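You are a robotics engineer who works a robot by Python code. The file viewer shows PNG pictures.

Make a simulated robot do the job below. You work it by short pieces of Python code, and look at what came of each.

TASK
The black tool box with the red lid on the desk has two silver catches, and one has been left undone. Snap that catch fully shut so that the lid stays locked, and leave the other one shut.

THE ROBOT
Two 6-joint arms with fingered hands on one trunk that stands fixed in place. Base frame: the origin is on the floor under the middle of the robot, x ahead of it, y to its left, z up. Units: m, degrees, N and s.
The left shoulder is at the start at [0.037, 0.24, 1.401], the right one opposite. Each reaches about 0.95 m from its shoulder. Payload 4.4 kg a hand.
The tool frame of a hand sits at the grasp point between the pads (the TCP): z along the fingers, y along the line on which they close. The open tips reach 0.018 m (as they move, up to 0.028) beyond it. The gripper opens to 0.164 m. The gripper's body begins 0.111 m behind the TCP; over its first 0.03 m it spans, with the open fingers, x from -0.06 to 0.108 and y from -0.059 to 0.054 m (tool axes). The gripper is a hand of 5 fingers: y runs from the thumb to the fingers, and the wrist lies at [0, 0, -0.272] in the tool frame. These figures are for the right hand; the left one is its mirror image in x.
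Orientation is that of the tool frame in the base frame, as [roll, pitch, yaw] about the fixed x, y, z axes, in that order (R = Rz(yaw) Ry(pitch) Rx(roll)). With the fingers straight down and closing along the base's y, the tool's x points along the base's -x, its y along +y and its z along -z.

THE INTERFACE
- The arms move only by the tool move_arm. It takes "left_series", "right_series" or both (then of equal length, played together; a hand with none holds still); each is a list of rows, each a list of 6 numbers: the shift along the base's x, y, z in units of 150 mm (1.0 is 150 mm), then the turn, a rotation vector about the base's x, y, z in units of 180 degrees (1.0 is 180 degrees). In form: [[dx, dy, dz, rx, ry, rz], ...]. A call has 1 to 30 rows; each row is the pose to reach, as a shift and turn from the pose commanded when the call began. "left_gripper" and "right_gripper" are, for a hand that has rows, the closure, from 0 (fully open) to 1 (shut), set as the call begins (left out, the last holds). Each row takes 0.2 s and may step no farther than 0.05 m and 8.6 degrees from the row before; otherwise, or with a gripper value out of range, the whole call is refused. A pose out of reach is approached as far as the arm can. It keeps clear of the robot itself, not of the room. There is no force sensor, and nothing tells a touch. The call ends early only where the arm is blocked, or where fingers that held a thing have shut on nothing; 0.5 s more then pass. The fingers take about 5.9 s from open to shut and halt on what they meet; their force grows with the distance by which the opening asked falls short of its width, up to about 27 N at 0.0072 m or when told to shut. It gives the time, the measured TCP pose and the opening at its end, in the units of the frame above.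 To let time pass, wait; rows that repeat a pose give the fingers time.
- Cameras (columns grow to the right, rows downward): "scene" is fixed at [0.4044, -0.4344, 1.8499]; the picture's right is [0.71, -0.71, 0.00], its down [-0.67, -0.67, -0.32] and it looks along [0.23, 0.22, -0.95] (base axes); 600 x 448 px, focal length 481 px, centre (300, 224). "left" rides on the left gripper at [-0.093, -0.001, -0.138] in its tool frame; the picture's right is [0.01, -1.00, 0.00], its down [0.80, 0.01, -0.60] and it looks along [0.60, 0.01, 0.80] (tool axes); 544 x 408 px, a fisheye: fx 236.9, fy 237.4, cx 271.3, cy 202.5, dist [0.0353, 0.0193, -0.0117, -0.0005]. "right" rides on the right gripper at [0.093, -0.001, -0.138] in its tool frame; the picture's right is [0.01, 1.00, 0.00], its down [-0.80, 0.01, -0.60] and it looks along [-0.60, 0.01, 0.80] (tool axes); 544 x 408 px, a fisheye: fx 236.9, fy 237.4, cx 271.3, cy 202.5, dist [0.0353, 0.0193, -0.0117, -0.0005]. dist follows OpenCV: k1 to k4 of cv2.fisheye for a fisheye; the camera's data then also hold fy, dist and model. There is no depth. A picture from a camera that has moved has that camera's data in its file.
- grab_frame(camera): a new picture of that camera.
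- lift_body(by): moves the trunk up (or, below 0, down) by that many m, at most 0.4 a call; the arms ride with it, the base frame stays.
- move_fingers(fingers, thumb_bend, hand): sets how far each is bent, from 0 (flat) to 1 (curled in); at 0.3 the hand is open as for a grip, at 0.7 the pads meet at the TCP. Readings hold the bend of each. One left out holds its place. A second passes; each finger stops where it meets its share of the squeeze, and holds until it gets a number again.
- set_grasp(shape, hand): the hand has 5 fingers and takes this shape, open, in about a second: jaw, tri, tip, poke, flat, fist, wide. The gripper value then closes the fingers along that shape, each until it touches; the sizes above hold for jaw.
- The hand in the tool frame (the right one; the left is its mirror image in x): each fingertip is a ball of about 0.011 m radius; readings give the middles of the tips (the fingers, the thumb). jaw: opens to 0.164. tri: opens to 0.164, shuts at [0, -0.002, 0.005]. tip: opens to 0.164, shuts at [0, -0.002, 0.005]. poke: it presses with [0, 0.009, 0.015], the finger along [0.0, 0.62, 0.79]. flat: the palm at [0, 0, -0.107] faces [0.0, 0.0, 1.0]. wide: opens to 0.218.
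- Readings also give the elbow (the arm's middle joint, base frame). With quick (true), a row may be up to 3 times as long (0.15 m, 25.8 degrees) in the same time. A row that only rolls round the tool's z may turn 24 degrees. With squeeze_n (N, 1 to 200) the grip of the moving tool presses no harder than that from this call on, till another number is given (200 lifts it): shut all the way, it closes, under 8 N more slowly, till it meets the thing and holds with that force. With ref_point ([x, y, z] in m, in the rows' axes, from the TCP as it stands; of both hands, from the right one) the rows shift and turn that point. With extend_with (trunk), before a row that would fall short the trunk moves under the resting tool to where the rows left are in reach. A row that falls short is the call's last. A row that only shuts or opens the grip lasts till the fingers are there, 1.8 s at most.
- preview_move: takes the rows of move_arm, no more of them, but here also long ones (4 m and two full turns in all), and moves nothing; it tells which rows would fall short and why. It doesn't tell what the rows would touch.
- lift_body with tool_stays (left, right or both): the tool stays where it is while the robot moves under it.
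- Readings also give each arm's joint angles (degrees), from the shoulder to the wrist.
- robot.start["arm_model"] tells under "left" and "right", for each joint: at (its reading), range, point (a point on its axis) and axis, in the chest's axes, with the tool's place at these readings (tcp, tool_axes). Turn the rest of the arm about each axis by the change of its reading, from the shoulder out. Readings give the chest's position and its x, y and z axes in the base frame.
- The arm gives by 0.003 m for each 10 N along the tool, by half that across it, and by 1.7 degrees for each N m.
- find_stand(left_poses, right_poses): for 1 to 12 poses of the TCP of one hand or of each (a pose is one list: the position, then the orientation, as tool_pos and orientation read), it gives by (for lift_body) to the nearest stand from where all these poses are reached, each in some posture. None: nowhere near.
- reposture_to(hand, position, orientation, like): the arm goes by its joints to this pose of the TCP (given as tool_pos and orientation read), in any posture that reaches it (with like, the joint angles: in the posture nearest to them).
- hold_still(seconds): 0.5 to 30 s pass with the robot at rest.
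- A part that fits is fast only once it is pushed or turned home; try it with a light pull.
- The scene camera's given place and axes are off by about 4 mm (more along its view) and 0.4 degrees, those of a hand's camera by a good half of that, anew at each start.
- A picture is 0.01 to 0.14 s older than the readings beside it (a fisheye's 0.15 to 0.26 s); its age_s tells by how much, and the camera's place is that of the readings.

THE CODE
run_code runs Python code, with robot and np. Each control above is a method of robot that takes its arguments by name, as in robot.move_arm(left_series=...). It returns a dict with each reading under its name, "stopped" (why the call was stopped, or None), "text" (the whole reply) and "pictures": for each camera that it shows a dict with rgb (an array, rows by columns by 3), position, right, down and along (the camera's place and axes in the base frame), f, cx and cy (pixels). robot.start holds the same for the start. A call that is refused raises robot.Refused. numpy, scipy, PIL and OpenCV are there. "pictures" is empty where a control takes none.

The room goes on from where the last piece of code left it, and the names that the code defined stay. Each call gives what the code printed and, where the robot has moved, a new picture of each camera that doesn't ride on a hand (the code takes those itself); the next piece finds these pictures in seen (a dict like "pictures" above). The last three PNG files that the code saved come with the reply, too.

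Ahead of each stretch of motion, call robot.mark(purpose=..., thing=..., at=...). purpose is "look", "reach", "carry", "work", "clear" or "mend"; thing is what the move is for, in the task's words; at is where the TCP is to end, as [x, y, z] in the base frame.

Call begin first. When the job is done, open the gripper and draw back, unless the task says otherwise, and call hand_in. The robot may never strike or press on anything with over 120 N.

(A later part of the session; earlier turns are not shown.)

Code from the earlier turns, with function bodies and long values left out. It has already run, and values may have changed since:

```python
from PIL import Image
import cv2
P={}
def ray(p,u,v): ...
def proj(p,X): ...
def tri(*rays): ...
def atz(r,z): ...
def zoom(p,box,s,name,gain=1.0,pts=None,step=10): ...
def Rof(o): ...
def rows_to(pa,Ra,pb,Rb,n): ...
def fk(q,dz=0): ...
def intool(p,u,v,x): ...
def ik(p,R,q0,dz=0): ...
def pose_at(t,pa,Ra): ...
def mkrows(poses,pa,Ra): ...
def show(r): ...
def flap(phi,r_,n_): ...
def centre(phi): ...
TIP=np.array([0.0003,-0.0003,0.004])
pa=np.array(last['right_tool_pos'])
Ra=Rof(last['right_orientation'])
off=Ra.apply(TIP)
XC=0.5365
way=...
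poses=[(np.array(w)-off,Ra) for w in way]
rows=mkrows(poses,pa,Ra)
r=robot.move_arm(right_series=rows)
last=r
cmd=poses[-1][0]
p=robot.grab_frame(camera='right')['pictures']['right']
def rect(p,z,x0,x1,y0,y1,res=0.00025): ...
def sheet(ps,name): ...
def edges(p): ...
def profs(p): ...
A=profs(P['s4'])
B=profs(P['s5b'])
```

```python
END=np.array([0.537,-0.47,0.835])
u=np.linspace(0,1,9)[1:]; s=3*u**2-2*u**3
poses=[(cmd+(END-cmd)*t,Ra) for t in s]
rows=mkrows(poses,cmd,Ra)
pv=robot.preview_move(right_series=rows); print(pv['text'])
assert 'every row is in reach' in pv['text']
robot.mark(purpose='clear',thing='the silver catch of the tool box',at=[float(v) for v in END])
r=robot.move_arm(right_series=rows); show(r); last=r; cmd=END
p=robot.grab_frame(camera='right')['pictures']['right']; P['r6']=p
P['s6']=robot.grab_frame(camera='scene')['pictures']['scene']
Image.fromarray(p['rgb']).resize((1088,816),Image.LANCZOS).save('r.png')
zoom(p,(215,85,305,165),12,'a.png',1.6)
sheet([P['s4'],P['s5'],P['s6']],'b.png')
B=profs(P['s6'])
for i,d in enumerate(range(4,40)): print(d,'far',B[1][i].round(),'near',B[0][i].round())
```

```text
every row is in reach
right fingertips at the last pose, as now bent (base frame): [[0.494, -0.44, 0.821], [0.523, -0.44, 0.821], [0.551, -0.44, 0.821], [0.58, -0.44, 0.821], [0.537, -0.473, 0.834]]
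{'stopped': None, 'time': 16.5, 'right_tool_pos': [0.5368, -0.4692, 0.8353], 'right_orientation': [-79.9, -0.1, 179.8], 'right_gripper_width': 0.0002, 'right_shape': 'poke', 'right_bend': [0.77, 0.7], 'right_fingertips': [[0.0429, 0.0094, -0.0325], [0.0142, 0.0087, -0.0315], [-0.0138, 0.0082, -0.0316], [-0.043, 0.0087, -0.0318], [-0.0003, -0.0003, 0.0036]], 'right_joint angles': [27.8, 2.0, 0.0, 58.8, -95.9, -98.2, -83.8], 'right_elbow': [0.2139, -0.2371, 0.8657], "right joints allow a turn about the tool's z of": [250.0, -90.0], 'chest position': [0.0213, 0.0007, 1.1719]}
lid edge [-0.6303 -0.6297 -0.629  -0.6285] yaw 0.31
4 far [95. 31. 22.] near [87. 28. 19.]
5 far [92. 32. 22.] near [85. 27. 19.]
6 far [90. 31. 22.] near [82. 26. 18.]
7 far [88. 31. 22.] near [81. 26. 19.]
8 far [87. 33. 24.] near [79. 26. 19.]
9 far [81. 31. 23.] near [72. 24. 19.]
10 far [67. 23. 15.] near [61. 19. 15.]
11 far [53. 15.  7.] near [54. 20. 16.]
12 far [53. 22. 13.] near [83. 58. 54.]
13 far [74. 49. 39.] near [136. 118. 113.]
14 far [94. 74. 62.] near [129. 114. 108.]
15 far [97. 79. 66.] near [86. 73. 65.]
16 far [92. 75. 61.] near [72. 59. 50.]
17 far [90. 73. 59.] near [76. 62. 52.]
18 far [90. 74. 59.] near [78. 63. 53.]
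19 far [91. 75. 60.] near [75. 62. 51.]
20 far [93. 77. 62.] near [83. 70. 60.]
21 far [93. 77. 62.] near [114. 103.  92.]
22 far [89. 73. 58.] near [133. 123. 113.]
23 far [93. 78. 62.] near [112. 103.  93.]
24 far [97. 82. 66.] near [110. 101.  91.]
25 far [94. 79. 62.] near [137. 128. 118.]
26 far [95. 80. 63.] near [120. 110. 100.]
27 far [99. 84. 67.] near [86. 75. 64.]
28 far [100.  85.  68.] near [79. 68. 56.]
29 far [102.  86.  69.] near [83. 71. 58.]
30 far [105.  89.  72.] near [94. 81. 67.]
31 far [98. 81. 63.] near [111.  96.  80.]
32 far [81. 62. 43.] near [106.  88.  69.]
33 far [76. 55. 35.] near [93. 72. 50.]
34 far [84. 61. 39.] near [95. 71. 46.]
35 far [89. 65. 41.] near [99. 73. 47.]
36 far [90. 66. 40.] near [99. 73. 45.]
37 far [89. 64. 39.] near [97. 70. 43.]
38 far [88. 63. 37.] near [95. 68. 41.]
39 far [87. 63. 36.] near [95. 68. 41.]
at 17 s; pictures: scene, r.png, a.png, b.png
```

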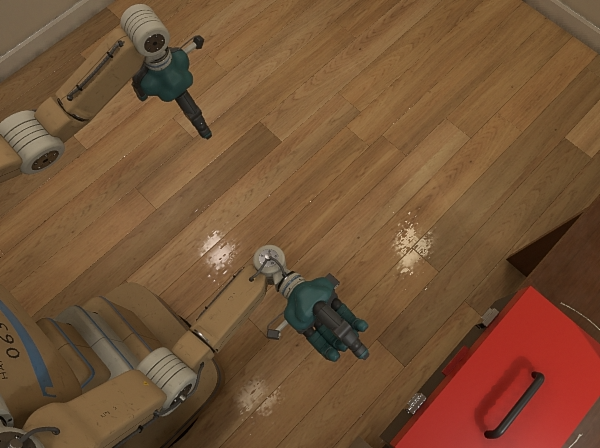

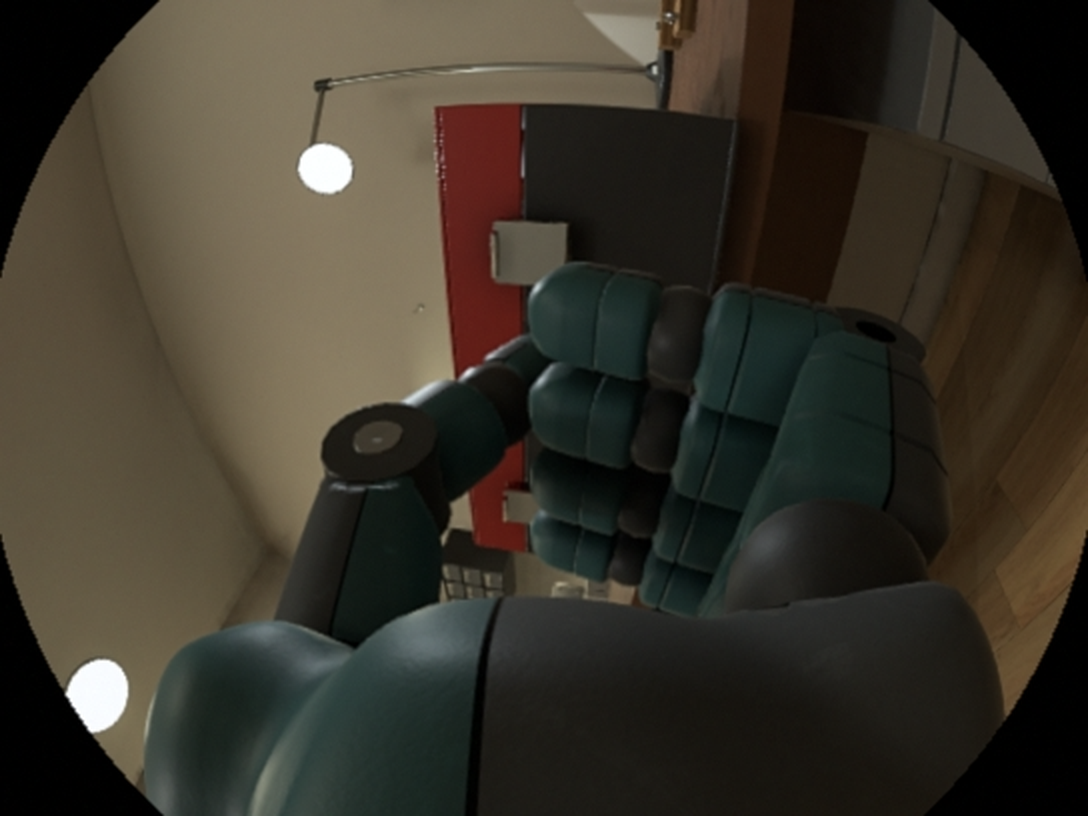

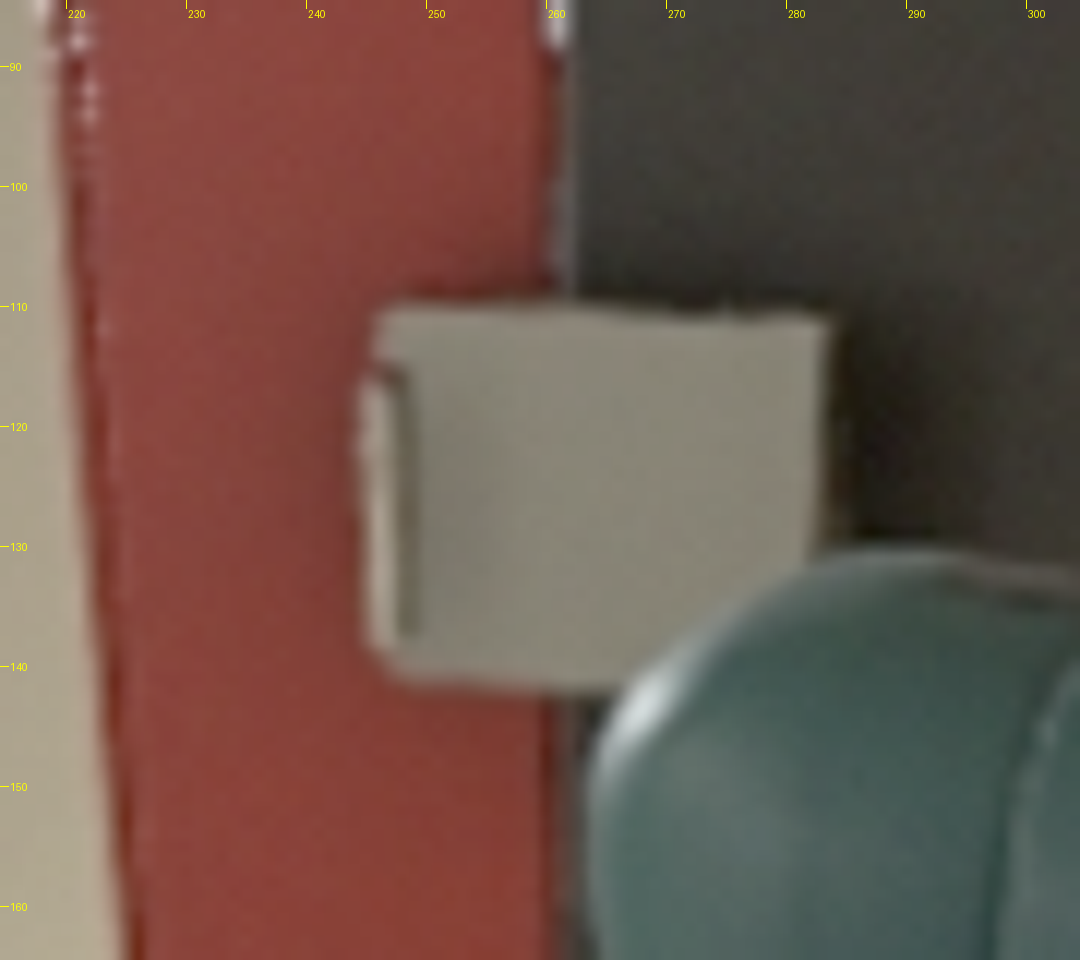

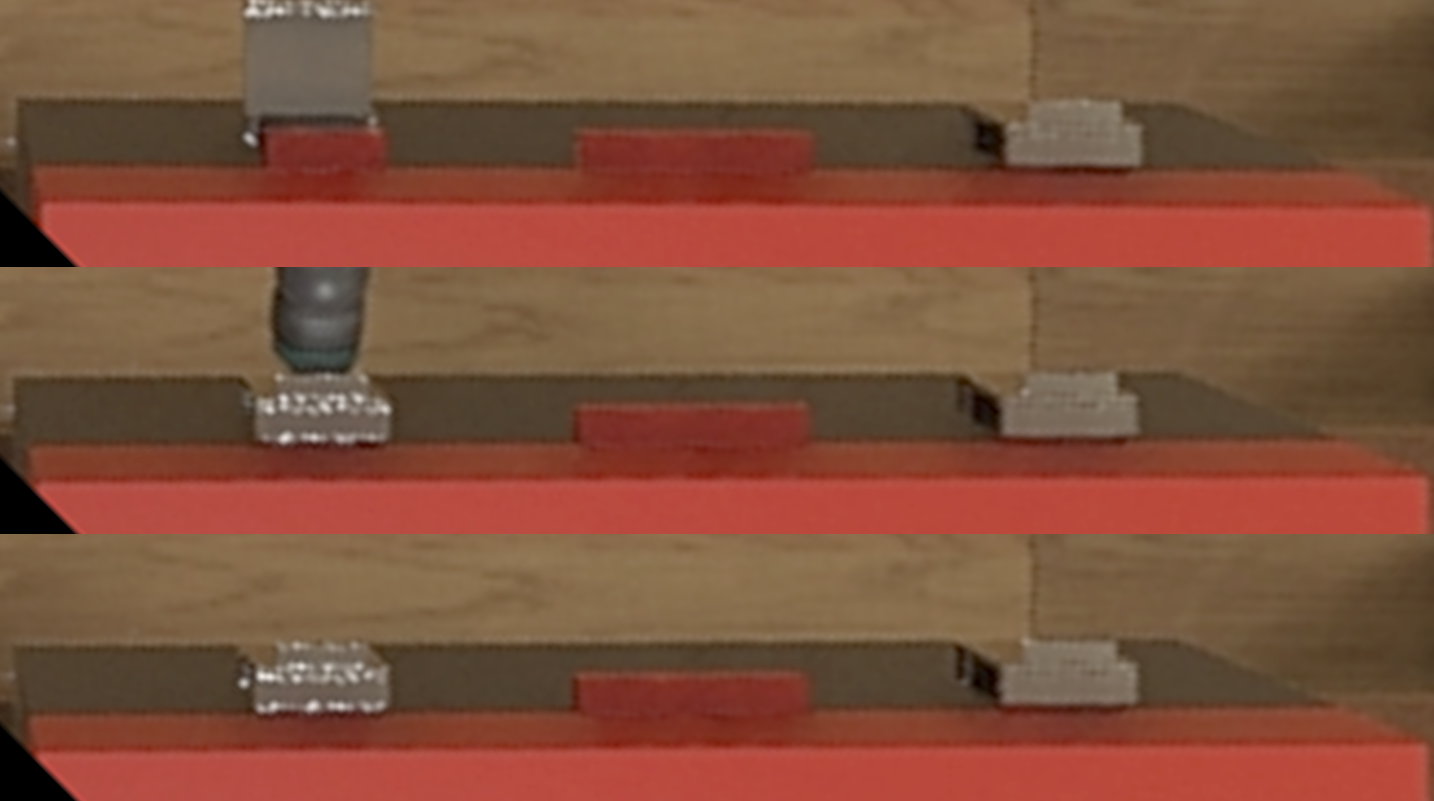

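```python
r=robot.set_grasp(shape='jaw',hand='right'); show(r)
p=robot.grab_frame(camera='right')['pictures']['right']
zoom(p,(190,40,390,290),4,'a.png',1.5,step=20)
P['s7']=robot.grab_frame(camera='scene')['pictures']['scene']
sheet([P['s4'],P['s7']],'b.png')
```

```text
{'stopped': None, 'time': 17.4, 'right_tool_pos': [0.5369, -0.4697, 0.8353], 'right_orientation': [-79.9, -0.1, 179.7], 'right_gripper_width': 0.1605, 'right_shape': 'jaw', 'right_bend': [0.34, 0.29], 'right_fingertips': [[0.0434, 0.086, 0.0077], [0.0139, 0.0863, 0.0079], [-0.0137, 0.0861, 0.0082], [-0.0425, 0.0863, 0.0082], [-0.0003, -0.0867, 0.0076]], 'right_joint angles': [27.8, 2.0, 0.0, 58.8, -95.9, -98.2, -83.8], 'right_elbow': [0.2139, -0.2371, 0.8657], 'chest position': [0.0213, 0.0006, 1.1719]}
at 17 s; pictures: scene, a.png, b.png
```

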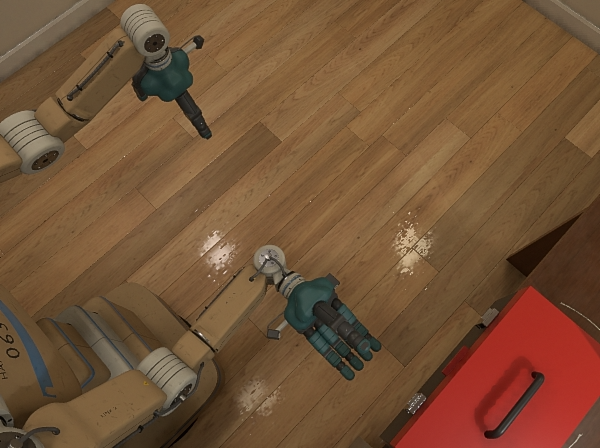

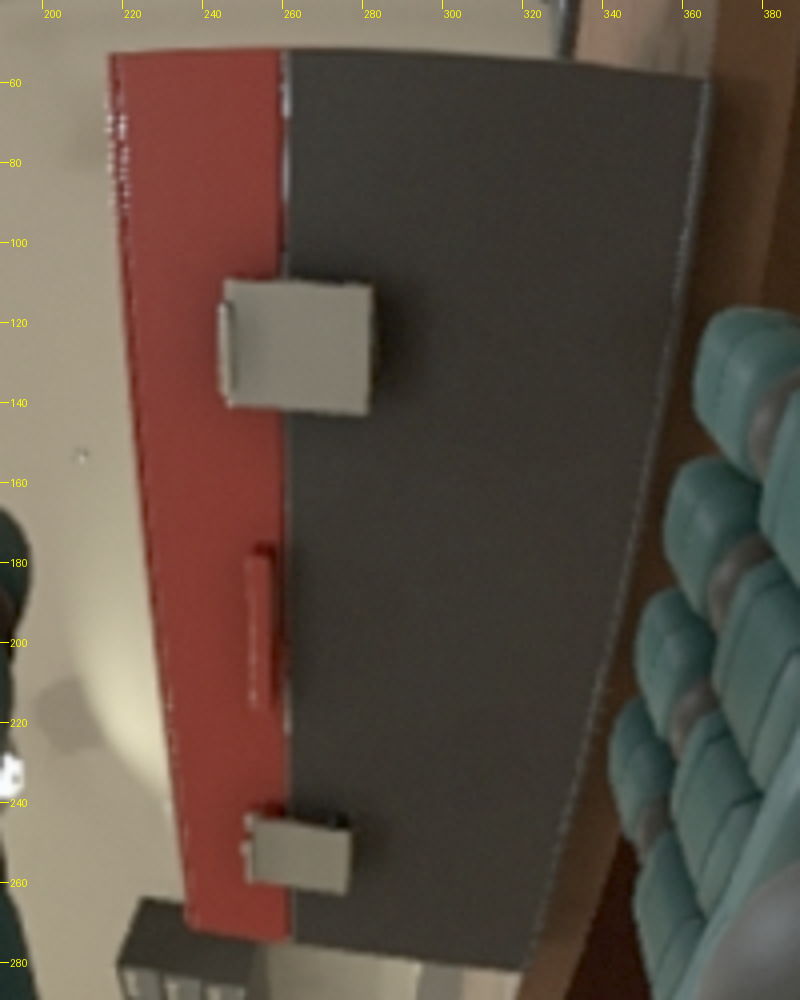

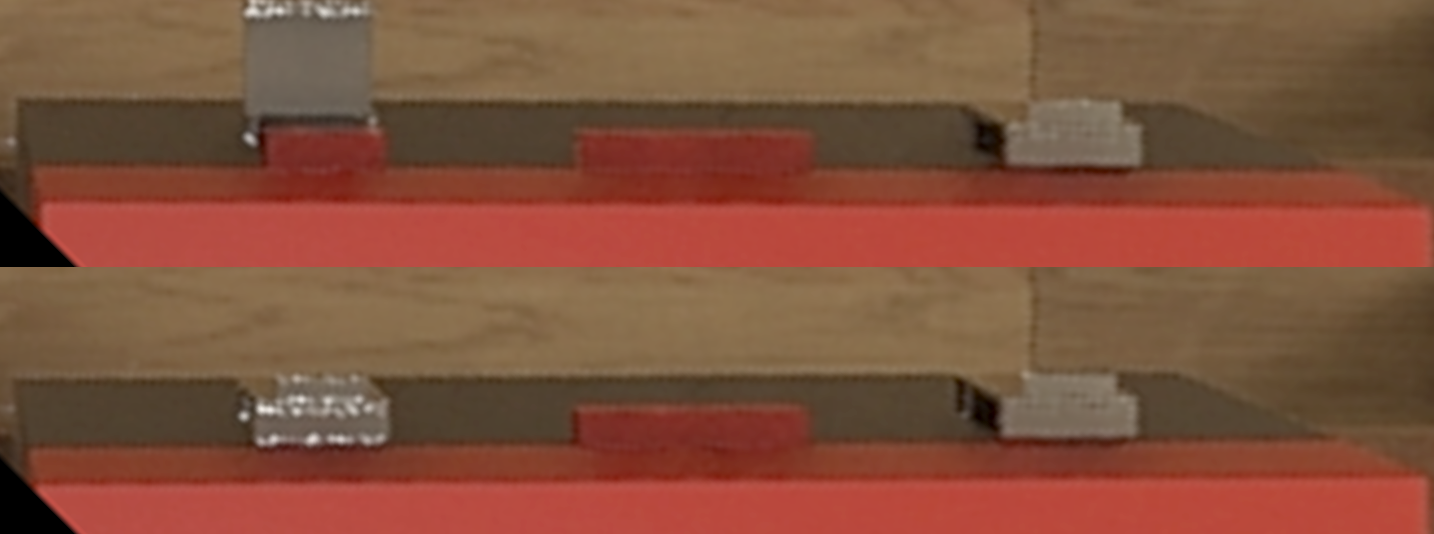

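Request:
hand_in()

```text
Handed in.
```

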